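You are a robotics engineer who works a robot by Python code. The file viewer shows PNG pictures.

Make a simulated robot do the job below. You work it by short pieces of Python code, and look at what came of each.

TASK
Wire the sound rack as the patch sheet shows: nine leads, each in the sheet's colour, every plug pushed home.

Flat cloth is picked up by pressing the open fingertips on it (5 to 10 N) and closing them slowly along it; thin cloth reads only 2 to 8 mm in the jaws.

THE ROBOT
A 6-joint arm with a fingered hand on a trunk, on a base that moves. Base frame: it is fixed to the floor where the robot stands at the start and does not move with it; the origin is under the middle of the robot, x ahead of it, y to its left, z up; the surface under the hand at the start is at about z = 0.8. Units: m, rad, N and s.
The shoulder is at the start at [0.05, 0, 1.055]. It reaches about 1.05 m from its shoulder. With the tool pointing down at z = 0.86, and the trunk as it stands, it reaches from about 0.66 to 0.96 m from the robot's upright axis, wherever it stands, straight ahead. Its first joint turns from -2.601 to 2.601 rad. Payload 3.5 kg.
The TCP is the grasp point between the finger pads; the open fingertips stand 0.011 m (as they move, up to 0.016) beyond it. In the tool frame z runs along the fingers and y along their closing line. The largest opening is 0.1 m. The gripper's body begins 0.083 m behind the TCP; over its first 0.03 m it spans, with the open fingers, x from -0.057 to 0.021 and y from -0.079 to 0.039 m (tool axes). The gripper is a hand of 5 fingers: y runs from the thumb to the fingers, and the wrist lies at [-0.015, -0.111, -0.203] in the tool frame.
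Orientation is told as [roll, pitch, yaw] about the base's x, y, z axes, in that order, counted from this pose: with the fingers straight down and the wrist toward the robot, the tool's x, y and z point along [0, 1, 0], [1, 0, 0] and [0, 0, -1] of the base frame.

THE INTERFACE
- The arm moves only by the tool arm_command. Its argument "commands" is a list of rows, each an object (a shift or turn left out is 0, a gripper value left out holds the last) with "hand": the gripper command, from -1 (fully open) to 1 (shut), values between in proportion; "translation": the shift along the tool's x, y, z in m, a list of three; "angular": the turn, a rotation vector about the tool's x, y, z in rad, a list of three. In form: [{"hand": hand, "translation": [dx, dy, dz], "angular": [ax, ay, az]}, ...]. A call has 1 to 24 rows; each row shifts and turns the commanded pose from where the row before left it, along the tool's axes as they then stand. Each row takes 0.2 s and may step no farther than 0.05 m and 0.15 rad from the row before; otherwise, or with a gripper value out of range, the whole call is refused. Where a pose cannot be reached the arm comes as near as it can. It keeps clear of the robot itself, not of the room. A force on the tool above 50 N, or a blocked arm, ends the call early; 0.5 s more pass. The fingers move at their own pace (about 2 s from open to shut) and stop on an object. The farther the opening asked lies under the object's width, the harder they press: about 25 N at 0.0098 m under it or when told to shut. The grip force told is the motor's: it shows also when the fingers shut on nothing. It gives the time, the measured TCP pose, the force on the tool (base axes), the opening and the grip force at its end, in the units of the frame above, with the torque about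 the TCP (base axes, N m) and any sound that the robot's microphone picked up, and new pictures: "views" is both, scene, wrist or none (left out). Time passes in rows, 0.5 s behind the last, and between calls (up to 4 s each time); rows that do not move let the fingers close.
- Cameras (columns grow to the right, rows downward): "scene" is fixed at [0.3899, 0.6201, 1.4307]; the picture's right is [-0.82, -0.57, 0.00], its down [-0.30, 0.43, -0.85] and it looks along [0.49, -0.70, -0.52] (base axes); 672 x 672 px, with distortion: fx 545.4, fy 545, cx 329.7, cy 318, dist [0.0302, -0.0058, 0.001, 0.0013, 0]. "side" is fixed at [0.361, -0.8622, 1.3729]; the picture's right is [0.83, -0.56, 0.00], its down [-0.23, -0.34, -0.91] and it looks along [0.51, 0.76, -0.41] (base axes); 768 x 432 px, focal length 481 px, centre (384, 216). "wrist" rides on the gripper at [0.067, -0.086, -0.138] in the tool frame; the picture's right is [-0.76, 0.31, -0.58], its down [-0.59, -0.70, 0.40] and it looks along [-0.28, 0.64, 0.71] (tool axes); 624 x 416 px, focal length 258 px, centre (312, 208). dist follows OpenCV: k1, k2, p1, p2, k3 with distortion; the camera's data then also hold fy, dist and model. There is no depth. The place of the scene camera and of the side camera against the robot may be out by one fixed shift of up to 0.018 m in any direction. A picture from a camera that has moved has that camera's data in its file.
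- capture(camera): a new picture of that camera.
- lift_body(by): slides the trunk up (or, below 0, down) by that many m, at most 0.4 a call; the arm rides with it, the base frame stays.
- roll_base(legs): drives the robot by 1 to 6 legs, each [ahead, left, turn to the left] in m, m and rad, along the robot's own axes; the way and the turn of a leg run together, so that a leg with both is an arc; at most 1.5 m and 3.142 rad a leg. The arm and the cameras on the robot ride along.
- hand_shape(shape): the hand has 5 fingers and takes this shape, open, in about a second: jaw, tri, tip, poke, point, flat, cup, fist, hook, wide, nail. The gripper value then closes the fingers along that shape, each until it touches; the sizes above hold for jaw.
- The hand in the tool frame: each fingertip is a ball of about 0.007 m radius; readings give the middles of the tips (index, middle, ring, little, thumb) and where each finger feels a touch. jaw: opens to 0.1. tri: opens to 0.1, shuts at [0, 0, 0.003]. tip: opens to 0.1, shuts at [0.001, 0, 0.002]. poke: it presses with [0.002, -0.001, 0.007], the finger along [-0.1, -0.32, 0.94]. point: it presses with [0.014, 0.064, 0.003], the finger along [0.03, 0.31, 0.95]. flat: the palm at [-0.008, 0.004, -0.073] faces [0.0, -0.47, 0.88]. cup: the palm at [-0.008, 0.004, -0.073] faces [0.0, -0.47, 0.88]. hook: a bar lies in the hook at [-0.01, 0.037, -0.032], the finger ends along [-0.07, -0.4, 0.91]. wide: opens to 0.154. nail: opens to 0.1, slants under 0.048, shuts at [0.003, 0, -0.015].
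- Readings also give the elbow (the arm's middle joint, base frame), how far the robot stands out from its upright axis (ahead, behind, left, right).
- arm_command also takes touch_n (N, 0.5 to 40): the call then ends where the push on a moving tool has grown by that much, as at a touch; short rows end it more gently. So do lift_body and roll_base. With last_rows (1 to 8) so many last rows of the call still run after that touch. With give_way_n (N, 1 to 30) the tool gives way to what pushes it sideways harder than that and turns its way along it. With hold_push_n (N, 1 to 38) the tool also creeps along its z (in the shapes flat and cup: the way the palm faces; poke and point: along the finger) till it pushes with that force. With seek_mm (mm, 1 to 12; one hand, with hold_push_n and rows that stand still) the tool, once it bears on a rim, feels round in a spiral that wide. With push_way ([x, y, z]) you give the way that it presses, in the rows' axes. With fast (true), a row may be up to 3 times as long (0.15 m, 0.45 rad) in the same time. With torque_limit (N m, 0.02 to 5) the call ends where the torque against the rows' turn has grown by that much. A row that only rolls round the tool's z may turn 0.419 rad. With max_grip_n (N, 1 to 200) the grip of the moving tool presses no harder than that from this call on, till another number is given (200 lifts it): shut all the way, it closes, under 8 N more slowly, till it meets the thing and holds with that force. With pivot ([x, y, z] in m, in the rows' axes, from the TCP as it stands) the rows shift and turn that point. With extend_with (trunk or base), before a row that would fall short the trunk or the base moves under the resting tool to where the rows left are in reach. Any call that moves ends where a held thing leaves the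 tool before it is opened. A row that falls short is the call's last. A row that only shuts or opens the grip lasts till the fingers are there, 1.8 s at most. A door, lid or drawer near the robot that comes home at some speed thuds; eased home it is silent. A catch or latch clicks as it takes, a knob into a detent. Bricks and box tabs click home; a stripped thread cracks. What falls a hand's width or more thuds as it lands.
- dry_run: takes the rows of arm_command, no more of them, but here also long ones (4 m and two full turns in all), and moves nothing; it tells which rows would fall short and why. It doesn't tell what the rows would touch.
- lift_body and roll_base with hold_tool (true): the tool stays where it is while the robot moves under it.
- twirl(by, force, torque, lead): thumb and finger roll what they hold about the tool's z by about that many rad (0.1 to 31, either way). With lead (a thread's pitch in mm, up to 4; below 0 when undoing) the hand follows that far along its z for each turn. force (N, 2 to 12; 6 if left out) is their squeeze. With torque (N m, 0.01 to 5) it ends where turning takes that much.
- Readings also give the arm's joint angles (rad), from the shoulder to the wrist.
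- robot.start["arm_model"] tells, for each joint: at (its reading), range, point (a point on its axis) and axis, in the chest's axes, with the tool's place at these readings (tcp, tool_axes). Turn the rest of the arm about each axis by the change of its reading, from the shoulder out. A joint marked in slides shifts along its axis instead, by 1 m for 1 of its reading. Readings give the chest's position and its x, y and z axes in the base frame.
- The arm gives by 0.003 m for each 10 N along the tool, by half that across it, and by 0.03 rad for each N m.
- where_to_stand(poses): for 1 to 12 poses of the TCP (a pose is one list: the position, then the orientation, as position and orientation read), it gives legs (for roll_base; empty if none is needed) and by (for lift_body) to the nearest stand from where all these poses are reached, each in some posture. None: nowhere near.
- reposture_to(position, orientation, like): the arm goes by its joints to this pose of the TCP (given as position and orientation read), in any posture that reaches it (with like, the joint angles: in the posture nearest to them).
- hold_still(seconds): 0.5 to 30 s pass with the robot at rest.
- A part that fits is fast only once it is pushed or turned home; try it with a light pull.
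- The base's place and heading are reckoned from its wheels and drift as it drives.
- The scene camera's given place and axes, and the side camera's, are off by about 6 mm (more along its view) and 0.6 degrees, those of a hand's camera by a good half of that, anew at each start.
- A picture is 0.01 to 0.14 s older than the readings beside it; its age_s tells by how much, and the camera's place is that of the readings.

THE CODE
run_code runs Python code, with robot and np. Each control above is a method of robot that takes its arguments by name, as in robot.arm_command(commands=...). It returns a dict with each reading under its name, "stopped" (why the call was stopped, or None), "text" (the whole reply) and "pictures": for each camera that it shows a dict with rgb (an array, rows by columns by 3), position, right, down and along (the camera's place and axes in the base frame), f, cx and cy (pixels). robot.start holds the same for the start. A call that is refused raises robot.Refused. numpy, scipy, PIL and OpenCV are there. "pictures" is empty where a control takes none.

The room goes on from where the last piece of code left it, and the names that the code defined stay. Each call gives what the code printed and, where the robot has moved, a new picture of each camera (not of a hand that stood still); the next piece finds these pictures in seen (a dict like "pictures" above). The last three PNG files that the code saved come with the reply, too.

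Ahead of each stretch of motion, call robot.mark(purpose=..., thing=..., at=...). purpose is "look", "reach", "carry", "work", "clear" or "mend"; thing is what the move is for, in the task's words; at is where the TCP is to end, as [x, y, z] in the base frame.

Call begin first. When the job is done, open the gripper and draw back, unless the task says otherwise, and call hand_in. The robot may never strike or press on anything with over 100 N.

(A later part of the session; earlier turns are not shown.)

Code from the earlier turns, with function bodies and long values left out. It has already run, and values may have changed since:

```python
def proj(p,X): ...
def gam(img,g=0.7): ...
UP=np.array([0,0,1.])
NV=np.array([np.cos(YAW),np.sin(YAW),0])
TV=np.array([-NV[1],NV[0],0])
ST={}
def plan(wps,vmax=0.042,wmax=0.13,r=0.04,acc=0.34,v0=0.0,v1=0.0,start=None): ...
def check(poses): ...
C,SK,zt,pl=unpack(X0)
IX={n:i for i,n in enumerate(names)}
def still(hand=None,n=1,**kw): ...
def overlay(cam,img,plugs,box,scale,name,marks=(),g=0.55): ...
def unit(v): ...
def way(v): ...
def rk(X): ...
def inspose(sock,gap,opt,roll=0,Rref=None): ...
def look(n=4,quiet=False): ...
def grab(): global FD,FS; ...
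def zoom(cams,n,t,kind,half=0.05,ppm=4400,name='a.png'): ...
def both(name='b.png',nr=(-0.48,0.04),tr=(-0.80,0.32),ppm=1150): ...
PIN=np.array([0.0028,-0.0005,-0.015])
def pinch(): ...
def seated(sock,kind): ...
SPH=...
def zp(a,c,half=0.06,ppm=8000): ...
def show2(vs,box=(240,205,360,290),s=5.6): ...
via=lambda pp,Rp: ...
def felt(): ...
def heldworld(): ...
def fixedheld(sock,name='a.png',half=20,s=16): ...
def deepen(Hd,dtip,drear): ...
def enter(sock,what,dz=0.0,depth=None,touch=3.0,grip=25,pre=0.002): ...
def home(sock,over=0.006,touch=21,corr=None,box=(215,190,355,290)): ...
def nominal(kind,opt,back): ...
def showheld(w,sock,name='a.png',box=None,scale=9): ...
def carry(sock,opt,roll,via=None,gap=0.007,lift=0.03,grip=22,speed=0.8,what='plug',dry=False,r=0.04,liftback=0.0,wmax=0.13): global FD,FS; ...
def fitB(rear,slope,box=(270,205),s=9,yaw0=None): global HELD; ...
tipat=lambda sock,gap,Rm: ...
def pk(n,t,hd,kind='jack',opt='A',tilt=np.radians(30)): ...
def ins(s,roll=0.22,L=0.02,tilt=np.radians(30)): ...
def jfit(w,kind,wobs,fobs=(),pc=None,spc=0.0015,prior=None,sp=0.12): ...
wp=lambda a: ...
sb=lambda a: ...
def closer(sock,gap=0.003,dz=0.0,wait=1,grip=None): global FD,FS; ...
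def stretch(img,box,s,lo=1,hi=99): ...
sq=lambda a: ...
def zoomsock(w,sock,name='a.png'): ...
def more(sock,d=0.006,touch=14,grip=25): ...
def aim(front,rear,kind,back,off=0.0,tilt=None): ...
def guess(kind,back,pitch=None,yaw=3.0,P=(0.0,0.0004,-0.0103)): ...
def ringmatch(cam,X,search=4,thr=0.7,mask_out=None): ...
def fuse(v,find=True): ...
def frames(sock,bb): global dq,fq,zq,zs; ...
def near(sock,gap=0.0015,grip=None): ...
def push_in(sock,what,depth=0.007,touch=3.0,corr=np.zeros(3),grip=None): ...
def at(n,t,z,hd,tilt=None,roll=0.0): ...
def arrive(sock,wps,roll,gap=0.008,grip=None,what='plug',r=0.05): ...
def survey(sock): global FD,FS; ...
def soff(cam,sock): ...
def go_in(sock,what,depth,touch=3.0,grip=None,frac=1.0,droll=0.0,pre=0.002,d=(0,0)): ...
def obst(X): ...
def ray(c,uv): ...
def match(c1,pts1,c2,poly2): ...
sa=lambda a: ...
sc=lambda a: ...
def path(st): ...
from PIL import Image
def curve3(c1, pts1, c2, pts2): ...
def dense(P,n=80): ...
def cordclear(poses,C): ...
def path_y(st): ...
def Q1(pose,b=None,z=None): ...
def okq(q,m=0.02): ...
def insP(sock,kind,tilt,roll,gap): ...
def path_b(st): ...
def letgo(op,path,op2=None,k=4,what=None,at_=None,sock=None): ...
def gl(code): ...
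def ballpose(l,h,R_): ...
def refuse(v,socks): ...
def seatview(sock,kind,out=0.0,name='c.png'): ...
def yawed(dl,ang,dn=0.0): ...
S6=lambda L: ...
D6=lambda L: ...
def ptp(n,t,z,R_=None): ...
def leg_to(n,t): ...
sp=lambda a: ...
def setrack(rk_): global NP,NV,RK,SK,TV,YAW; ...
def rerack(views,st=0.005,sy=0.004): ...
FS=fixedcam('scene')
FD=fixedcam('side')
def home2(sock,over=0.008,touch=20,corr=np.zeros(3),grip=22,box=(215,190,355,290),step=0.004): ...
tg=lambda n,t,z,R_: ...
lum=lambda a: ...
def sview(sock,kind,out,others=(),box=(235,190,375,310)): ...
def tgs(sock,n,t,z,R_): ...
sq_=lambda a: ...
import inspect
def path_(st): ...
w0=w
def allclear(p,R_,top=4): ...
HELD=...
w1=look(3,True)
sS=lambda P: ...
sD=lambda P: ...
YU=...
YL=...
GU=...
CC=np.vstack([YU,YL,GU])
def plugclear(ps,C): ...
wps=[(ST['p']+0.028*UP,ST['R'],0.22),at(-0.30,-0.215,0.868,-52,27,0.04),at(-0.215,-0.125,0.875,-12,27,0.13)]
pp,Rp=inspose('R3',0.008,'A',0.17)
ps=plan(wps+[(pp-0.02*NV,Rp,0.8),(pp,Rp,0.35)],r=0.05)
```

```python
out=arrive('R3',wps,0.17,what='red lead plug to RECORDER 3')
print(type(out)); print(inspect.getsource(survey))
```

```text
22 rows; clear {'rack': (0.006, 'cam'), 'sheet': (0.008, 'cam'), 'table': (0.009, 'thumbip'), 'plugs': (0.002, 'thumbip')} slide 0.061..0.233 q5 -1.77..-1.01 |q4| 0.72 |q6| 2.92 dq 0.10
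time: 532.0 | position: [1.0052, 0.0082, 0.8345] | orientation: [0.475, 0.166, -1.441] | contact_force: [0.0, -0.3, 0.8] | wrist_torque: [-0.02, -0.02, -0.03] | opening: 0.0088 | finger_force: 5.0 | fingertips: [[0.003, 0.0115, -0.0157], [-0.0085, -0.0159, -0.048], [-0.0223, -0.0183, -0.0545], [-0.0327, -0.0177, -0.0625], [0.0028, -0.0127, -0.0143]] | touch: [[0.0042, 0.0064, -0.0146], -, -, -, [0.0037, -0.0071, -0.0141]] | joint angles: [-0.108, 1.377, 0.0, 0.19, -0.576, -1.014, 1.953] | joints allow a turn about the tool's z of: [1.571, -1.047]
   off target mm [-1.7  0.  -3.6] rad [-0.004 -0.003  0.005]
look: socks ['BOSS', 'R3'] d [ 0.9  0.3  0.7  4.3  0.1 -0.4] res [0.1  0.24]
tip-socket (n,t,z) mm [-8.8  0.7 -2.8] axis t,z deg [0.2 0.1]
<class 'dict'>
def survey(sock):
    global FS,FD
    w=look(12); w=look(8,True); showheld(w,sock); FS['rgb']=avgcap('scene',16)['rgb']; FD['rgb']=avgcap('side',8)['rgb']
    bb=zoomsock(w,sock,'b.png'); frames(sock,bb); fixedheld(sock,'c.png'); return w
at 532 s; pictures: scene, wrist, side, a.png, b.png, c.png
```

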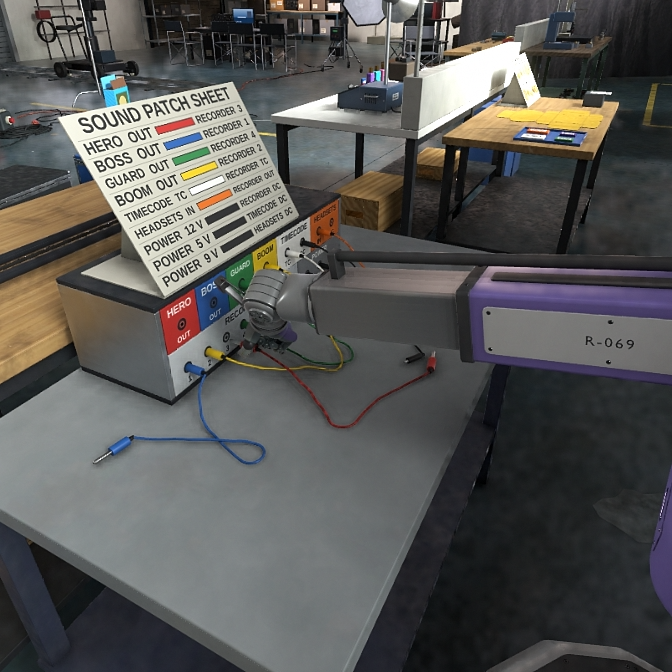

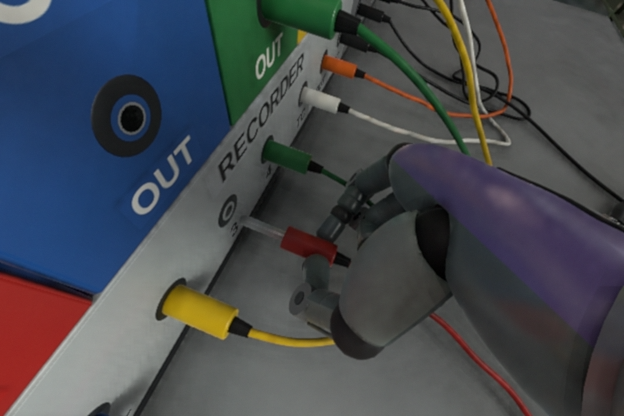

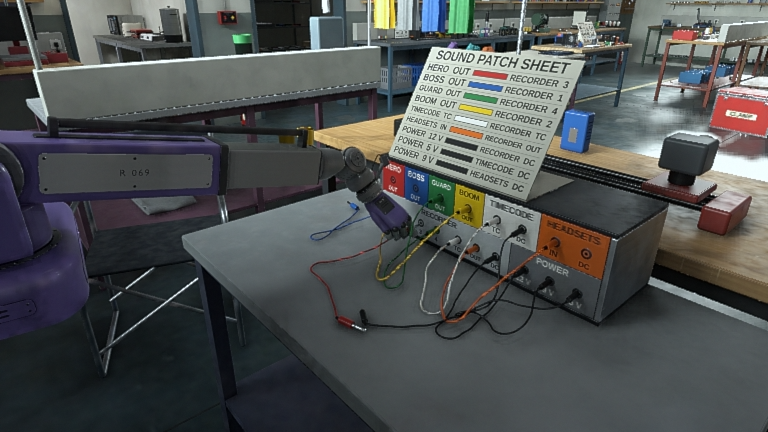

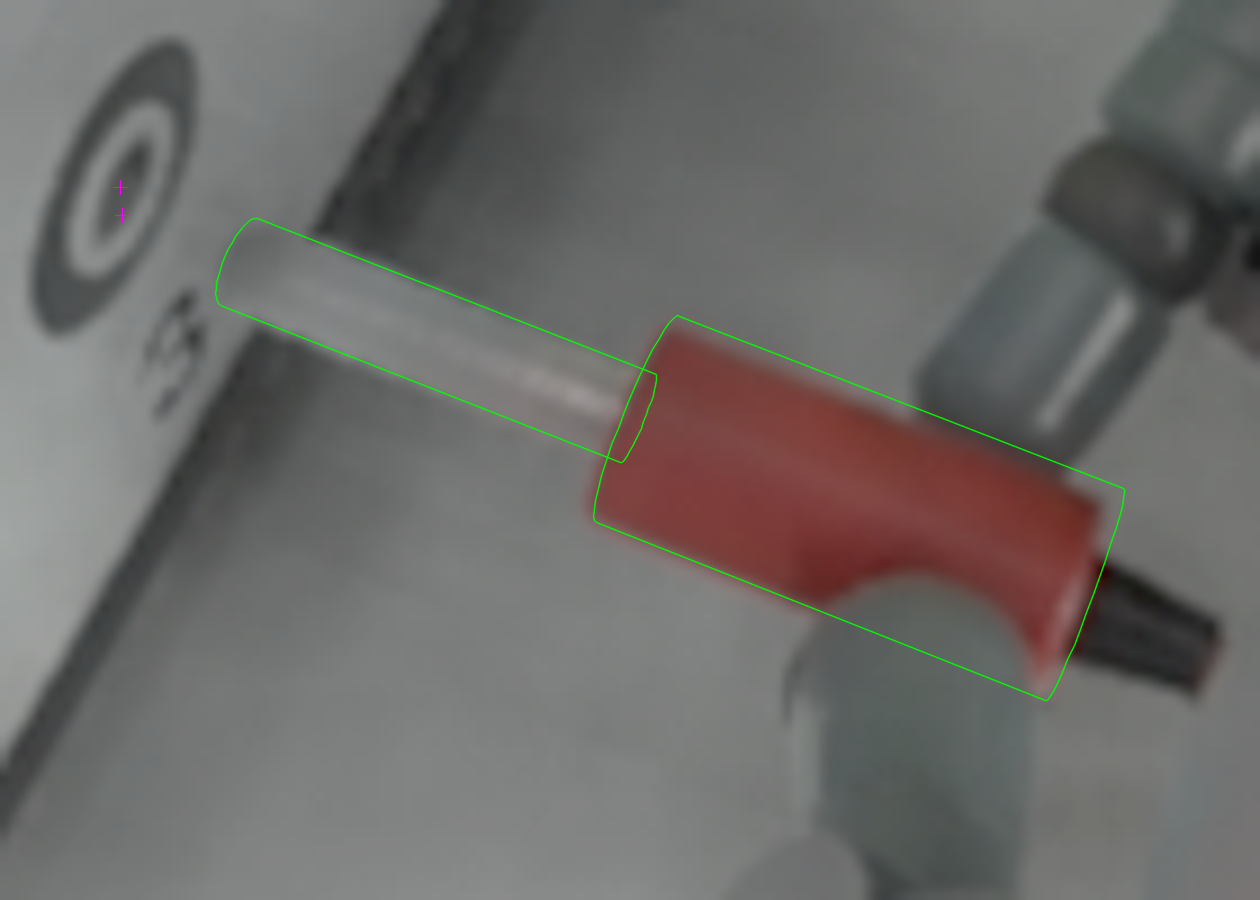

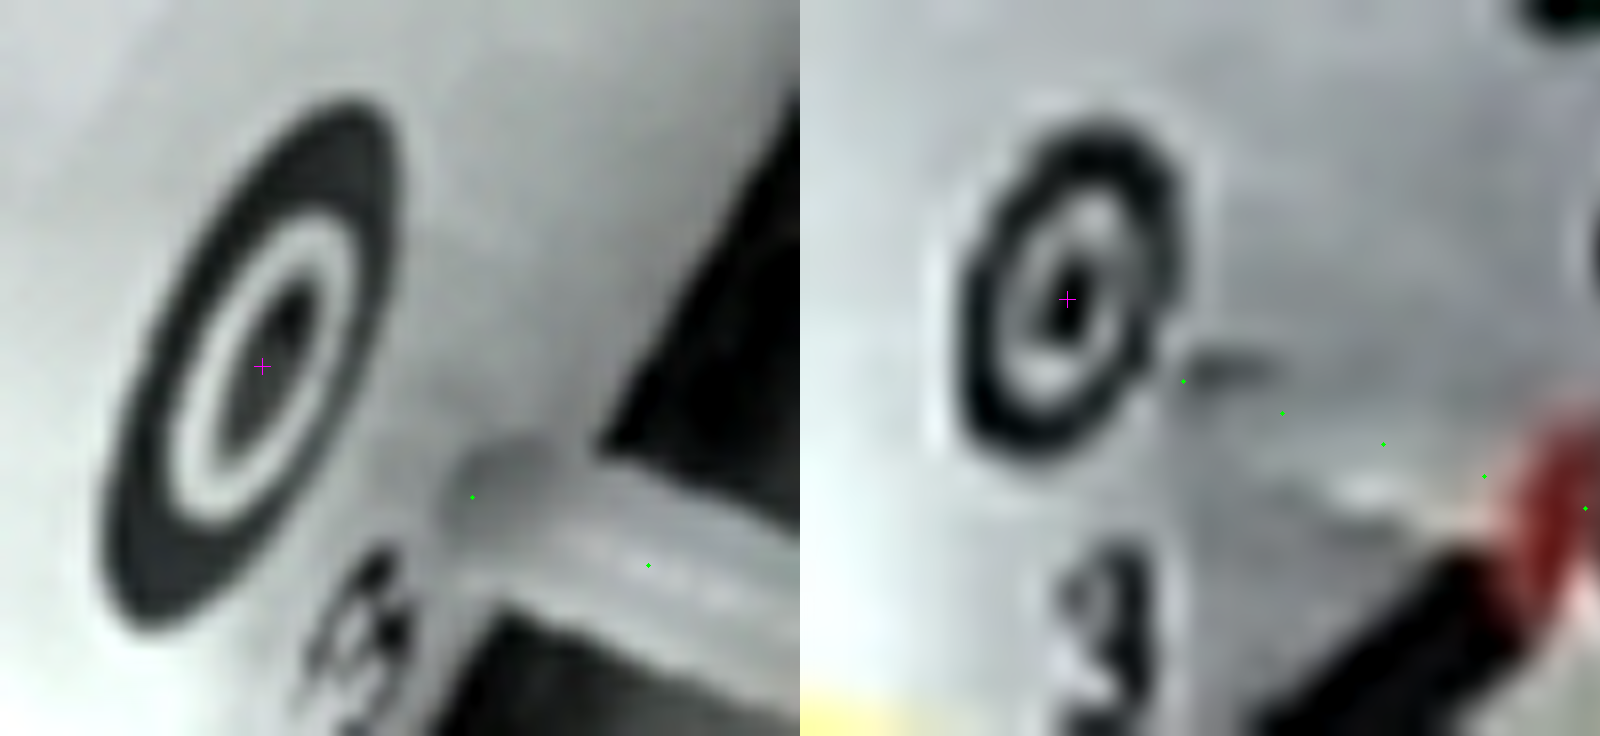

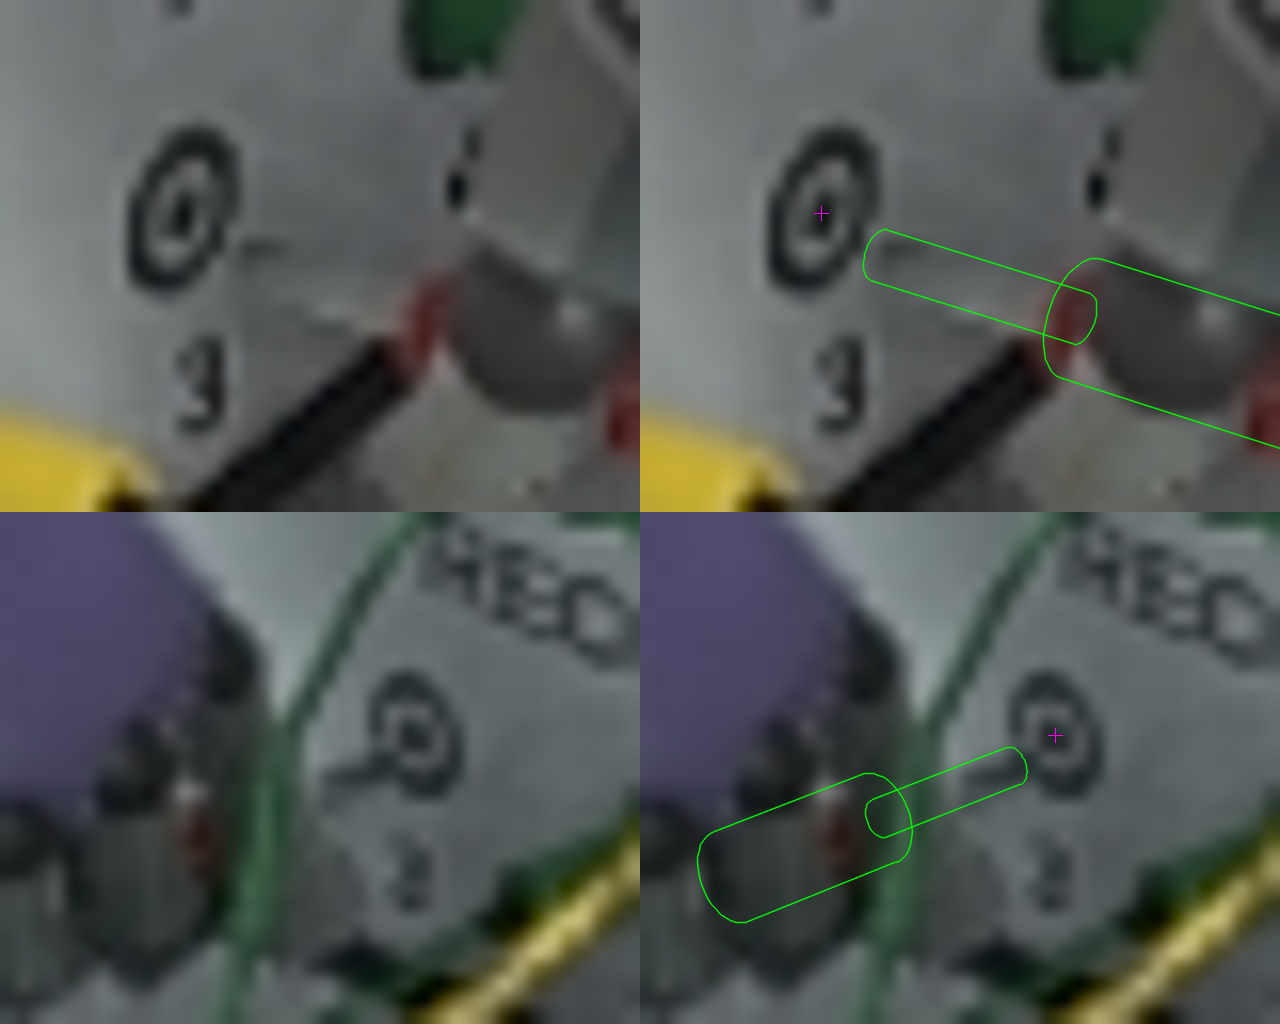

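```python
w=out
oS=soff(FS,'R3'); oD=soff(FD,'R3'); print(oS,oD)
H1=jfit(w,'jack',[('tip',zq((468,494)),0.5),('axis',zq((600,550)),0.3),('axis',zq((790,628)),0.3),('front',wp((626,421)),0.5),('rear',wp((1068,592)),0.6)],
        [(FS,'axis',zs((1230,405))+oS,0.5),(FS,'axis',zs((1360,455))+oS,0.5),(FD,'axis',dq((375,768))+oD,0.5),(FD,'axis',dq((335,781))+oD,0.6)],pc=felt(),spc=0.002)
HELD=H1; showheld(w,'R3'); fixedheld('R3','c.png')
```

```text
[-0.1226  0.108 ] [-0.0756 -0.0644]
res [-0.2  0.2  0.2 -0.1 -0.4 -0.7  0.3  0.2 -0.2  0.1 -0.7  0.6  0.7 -0.1 -0.7 -0.7 -0.7] 
 axis at pinch [  2.4  -0.2 -14.2] behind front 24.5 pitch 28.2 yaw 1.6
tip-socket (n,t,z) mm [-8.   0.3 -4. ] axis t,z deg [-0.7 -1.2]
at 532 s; pictures: a.png, c.png
```

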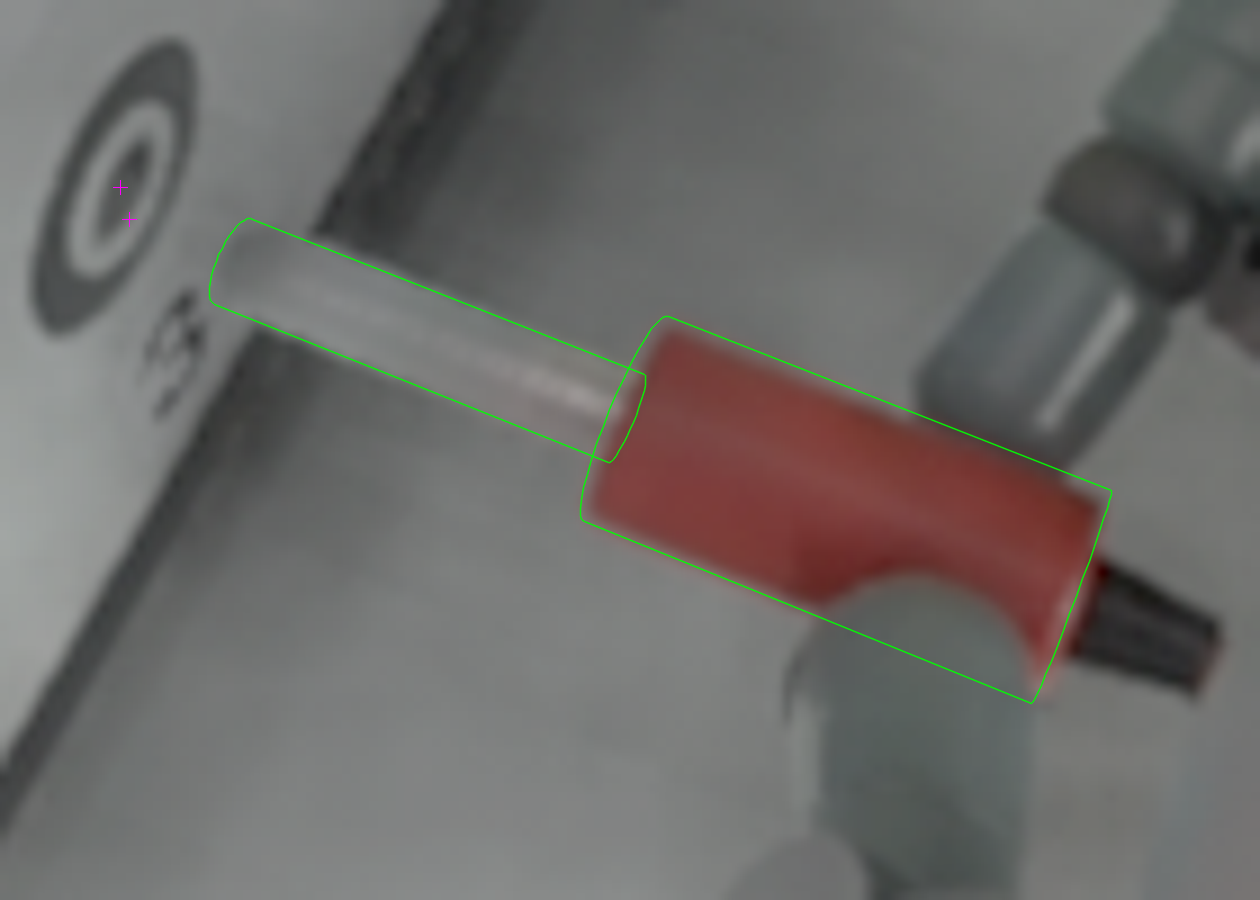

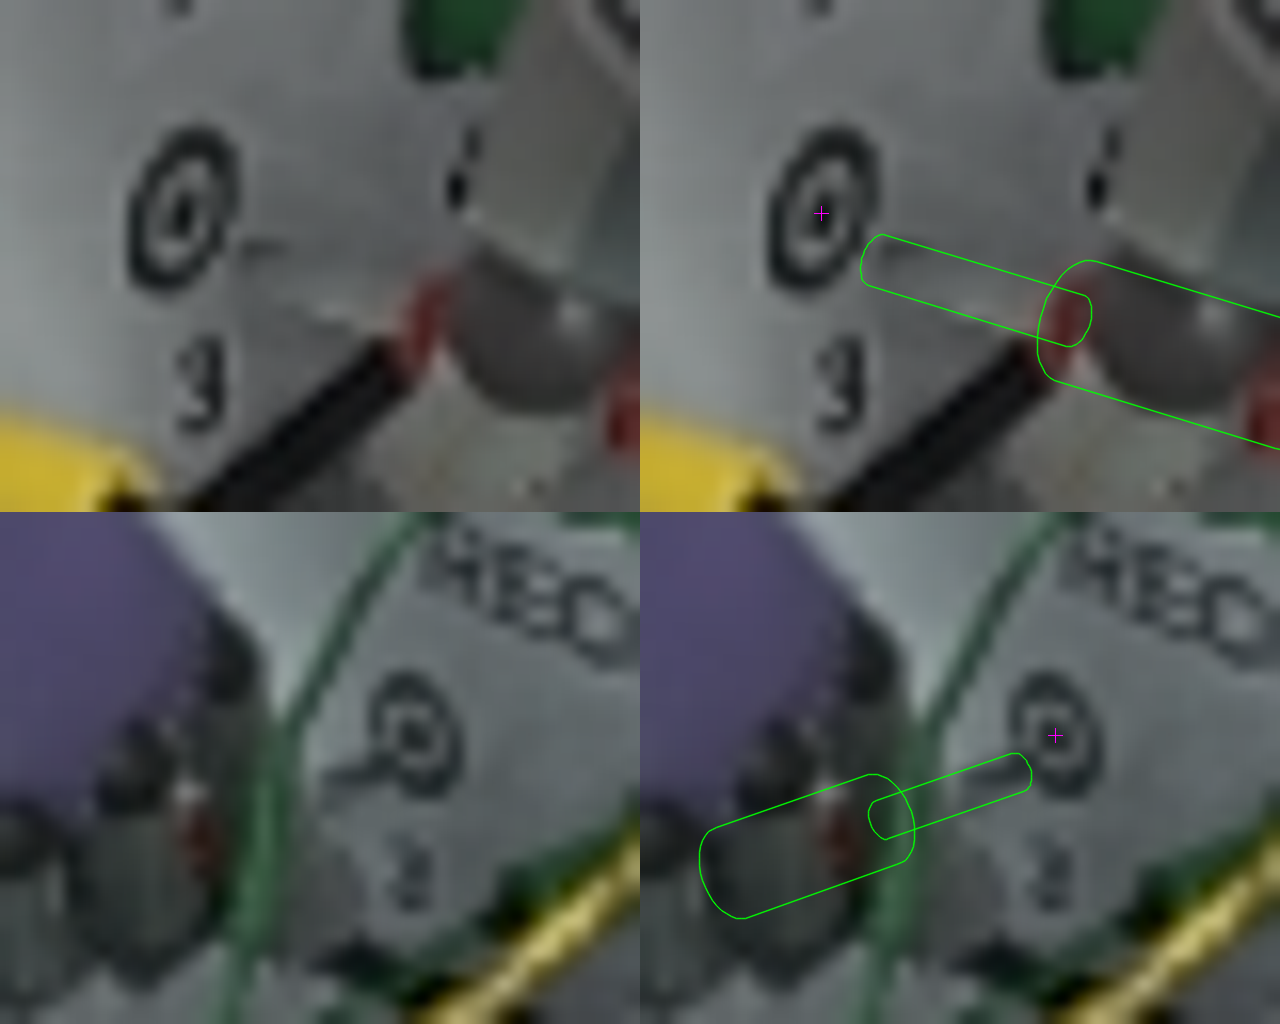

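```python
w,e,r=go_in('R3','red lead plug into RECORDER 3',0.022,4.0,grip=12)
```

```text
11 rows; clear {'rack': (0.011, 'cam'), 'sheet': (0.013, 'cam'), 'table': (0.042, 'ringp'), 'plugs': (0.002, 'thumbip')} slide 0.190..0.227 q5 -1.00..-0.99 |q4| 0.57 |q6| 1.95 dq 0.01
time: 534.4 | position: [1.0267, 0.0104, 0.8382] | orientation: [0.494, 0.167, -1.429] | contact_force: [3.3, 1.0, 0.4] | wrist_torque: [0.0, 0.06, 0.0] | opening: 0.0084 | finger_force: 8.0 | fingertips: [[0.0044, 0.0104, -0.0147], [-0.0078, -0.0156, -0.0495], [-0.0223, -0.0183, -0.0545], [-0.0327, -0.0177, -0.0625], [0.0028, -0.0127, -0.0143]] | touch: [[0.0039, 0.0071, -0.0142], -, -, -, [0.0029, -0.0074, -0.014]] | joint angles: [-0.106, 1.384, 0.0, 0.206, -0.576, -0.998, 1.95] | joints allow a turn about the tool's z of: [1.571, -1.047] | stopped in row 9: the force on the tool changed by as much as was asked; the commanded pose now lies on the row's line, as far along as the tool got
   off target mm [-9.6 -0.8  0.1] rad [-0.004  0.002 -0.003]
look: socks ['BOSS'] d [ 0.7 -0.5  0.9 -0.6  0.3 -0.9] res [0.02]
entered [13.1 -0.3  0.9]
tip-socket (n,t,z) mm [13.1 -0.3  0.9] axis t,z deg [-0.2 -0.2]
at 534 s; pictures: scene, wrist, side, a.png
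```

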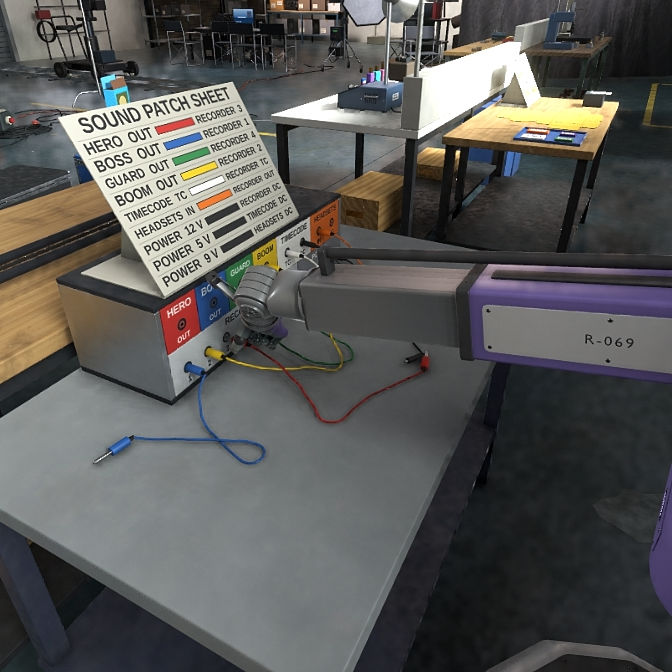

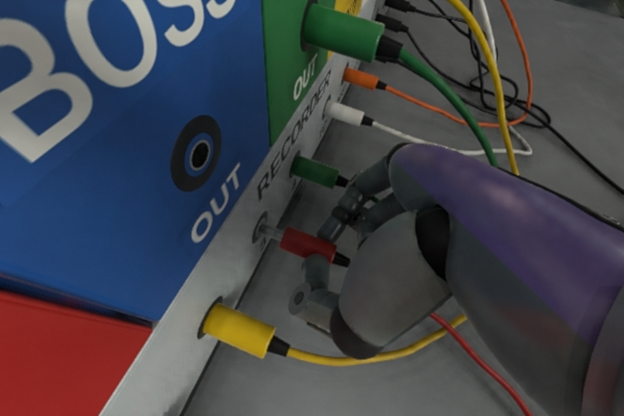

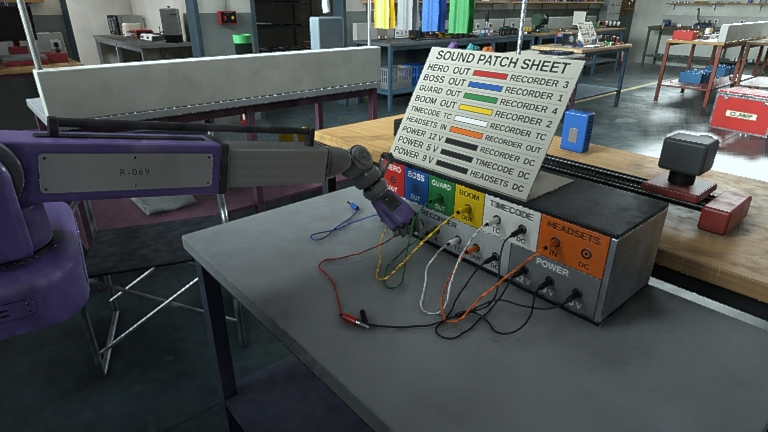

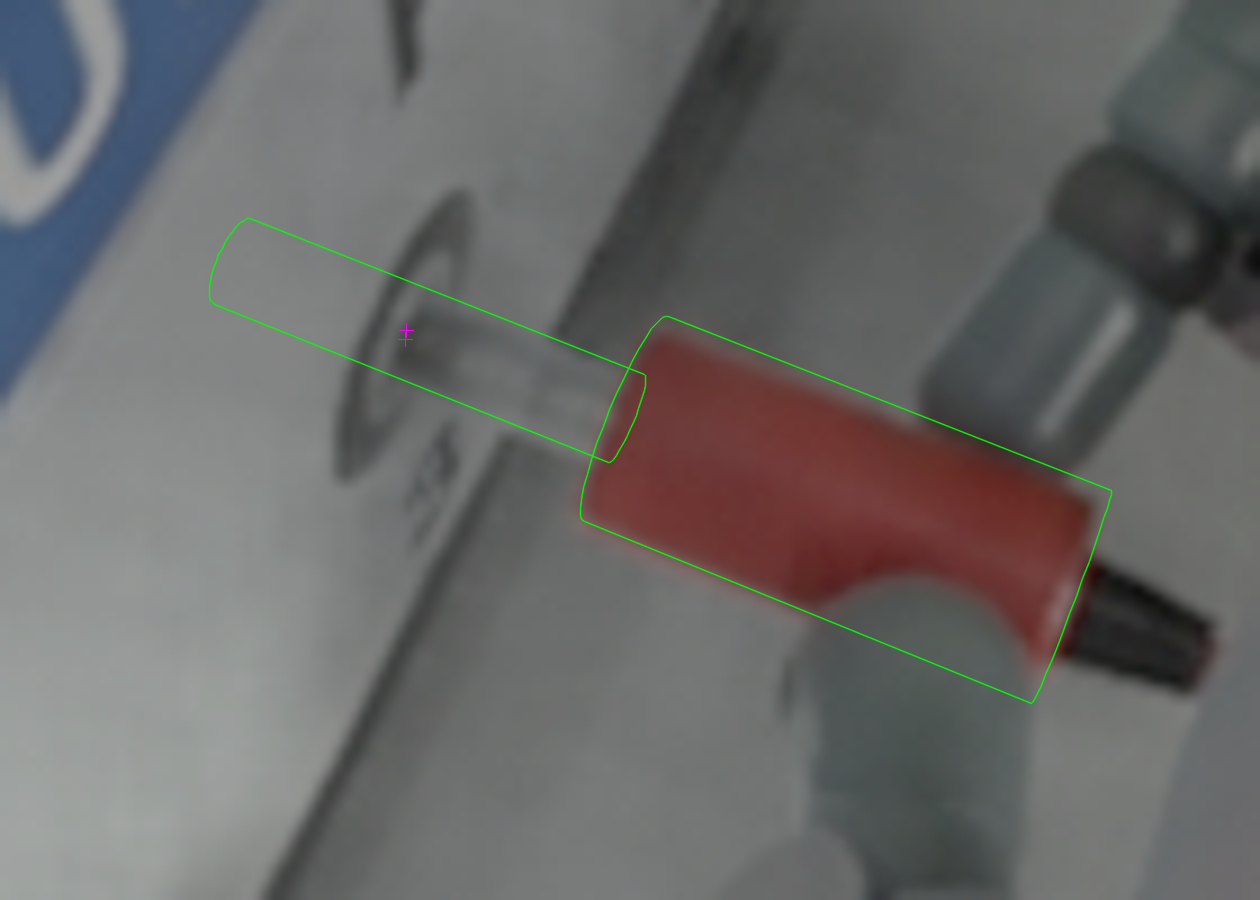

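```python
w,r=home2('R3',over=0.007,touch=21,corr=0.0004*TV-0.0003*UP,grip=24)
```

```text
time: 535.9 | position: [1.0441, 0.0125, 0.8396] | orientation: [0.494, 0.167, -1.433] | contact_force: [-9.9, -2.0, 0.6] | wrist_torque: [0.03, -0.1, -0.04] | opening: 0.0072 | finger_force: 24.0 | fingertips: [[0.0043, 0.0098, -0.0165], [-0.0078, -0.0156, -0.0495], [-0.0223, -0.0183, -0.0545], [-0.0322, -0.0169, -0.0629], [0.0026, -0.0111, -0.0148]] | touch: [[0.004, 0.0071, -0.0148], -, -, -, [0.0035, -0.0075, -0.013]] | joint angles: [-0.108, 1.389, 0.0, 0.225, -0.576, -1.005, 1.951] | joints allow a turn about the tool's z of: [1.396, -1.047] | heard: snap
   off target mm [-6.5 -0.5  0.8] rad [ 0.001 -0.    -0.003]
look: socks ['BOSS'] d [ 0.1 -0.1  0.1 -0.4  1.8  0.1] res [0.01]
tip-socket [30.1  0.   1.4]
at 536 s; pictures: scene, wrist, side, a.png
```

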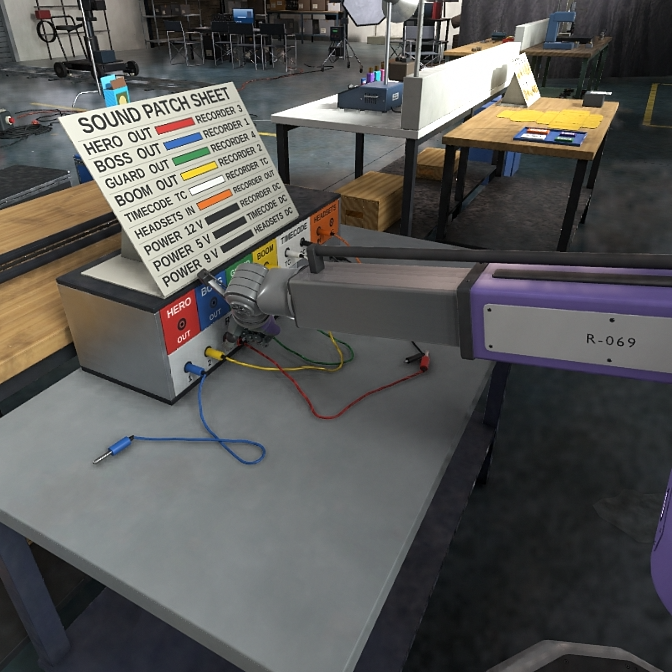

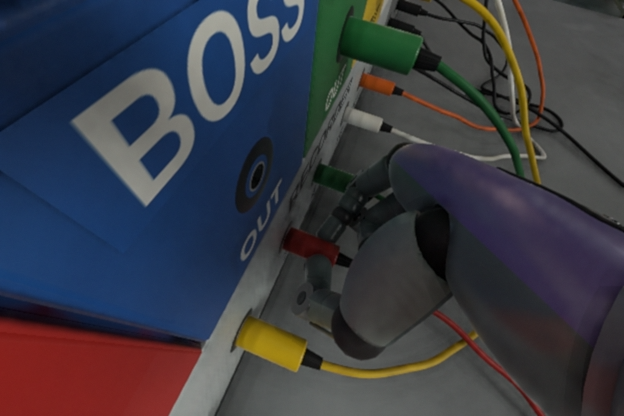

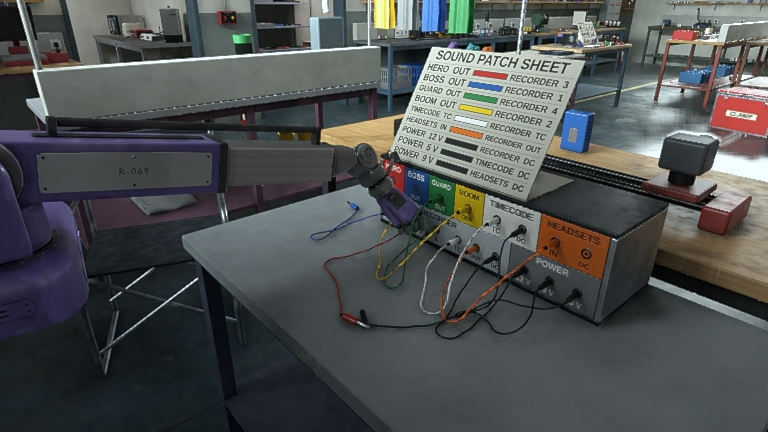

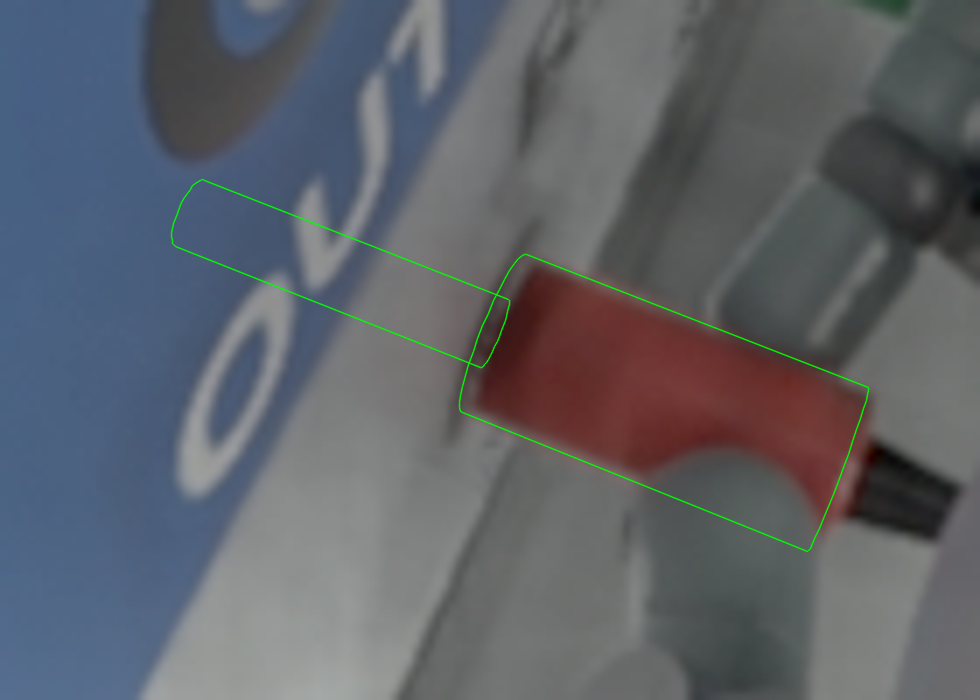

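```python
overlay(w['cam'],w['rgb'],[seated(s,'jack') for s in ('R2','R3','R4')],(210,145,385,385),5,'a.png');
print(ST['contact_force'])
```

```text
[-9.9, -2.0, 0.6]
at 536 s; pictures: a.png
```

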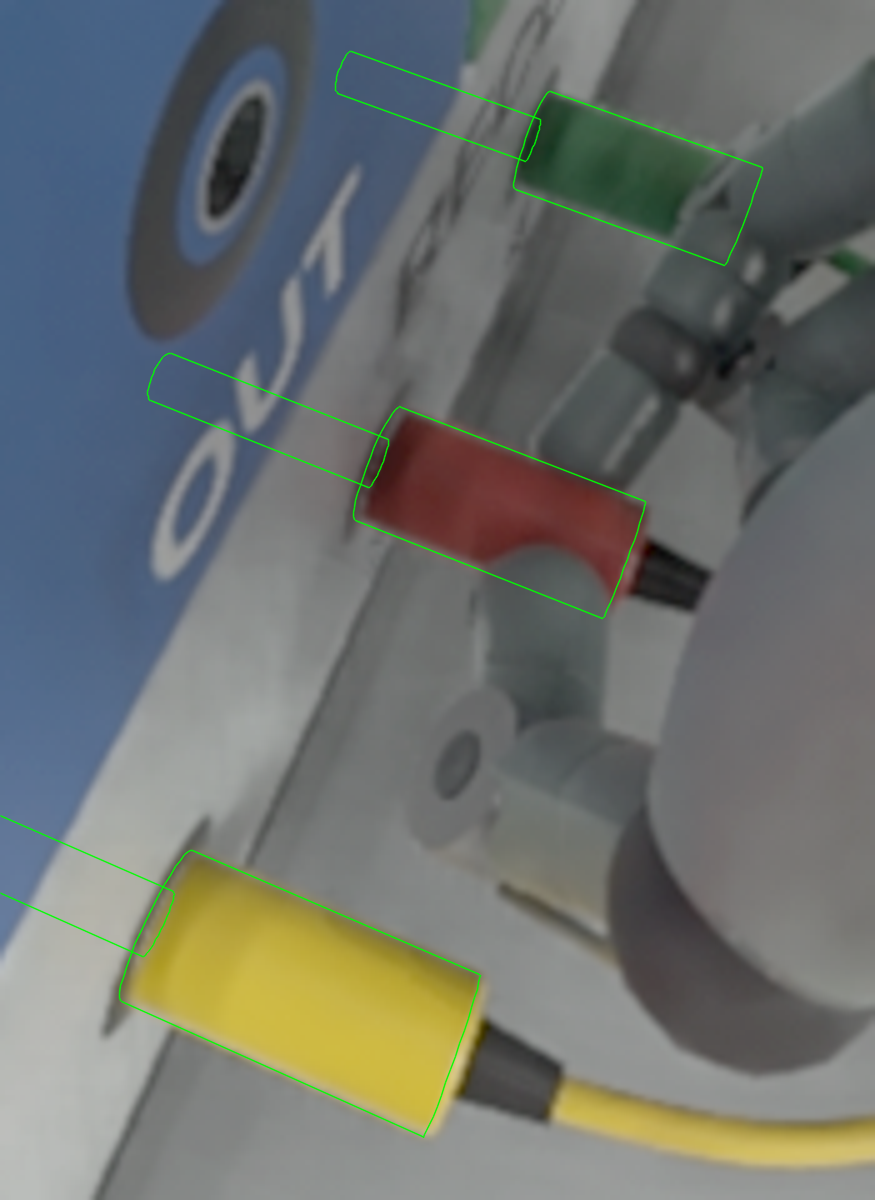

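```python
print(r['stopped']); print(r['text'])
w=look(16,True)
from scipy.ndimage import map_coordinates
def prof(w,sock,off=0.0):
    S=SK[IX[sock]]; ns=np.arange(-0.040,0.004,0.0002)
    v=unit(S-w['cam']['position']); side=unit(np.cross(v,NV))
    P=[]
    for o in (-0.004,-0.002,0,0.002,0.004):
        up=unit(np.cross(NV,side)); up=up*np.sign(-up@v)
        X=S+ns[:,None]*NV+side*o+up*np.sqrt(0.0072**2-o*o); uv=proj(w['cam'],X)-0.5
        P.append(np.stack([map_coordinates(w['rgb'][...,k].astype(float),[uv[:,1],uv[:,0]],order=3) for k in range(3)],1))
    P=np.mean(P,0); sat=(P.max(1)-P.min(1))/P.max(1); return ns,sat
for s in ('R2','R3','R4'):
    ns,sat=prof(w,s); m=np.median(sat[(ns>-0.008)&(ns<-0.004)]); lo=sat[ns>0.002].mean(); th=(m+lo)/2
    i=np.where((sat>th)&(ns>-0.006))[0].max(); j=np.where(sat>th)[0].min(); print(s,round(m,2),round(lo,2),'front edge mm',round(ns[i]*1000,1),'rear',round(ns[j]*1000,1))
```

```text
None
time: 535.9
position: [1.0441, 0.0125, 0.8396]
orientation: [0.494, 0.167, -1.433]
contact_force: [-9.9, -2.0, 0.6]
wrist_torque: [0.03, -0.1, -0.04]
opening: 0.0072
finger_force: 24.0
shape: nail
fingertips: [[0.0043, 0.0098, -0.0165], [-0.0078, -0.0156, -0.0495], [-0.0223, -0.0183, -0.0545], [-0.0322, -0.0169, -0.0629], [0.0026, -0.0111, -0.0148]]
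touch: [[0.004, 0.0071, -0.0148], -, -, -, [0.0035, -0.0075, -0.013]]
joint angles: [-0.108, 1.389, 0.0, 0.225, -0.576, -1.005, 1.951]
elbow: [0.8258, 0.0692, 1.0441]
joints allow a turn about the tool's z of: [1.396, -1.047]
trunk travel left (down, up): [-0.649, 0.061]
robot x, y, heading: [0.1868, 0.0114, -0.008]
stands out: [0.867, 0.343, 0.31, 0.31]
chest position: [0.1842, 0.0124, 1.1544]
chest axes: [[0.9999, -0.0125, -0.0002], [0.0125, 0.9999, -0.0006], [0.0002, 0.0006, 1.0]]
heard: snap
R2 0.87 0.09 front edge mm -1.0 rear -33.6
R3 0.76 0.09 front edge mm -1.4 rear -33.2
R4 0.57 0.04 front edge mm -0.4 rear -24.0
at 536 s; pictures: none, as the robot has not moved
```

```python
grab(); both('b.png')
zoom([FS,FD],-0.01,0.17,'jack',0.06,6000,'a.png'); zoom([FS,FD],-0.325,-0.27,'jack',0.06,6000,'c.png')
```

```text
at 536 s; pictures: b.png, a.png, c.png
```

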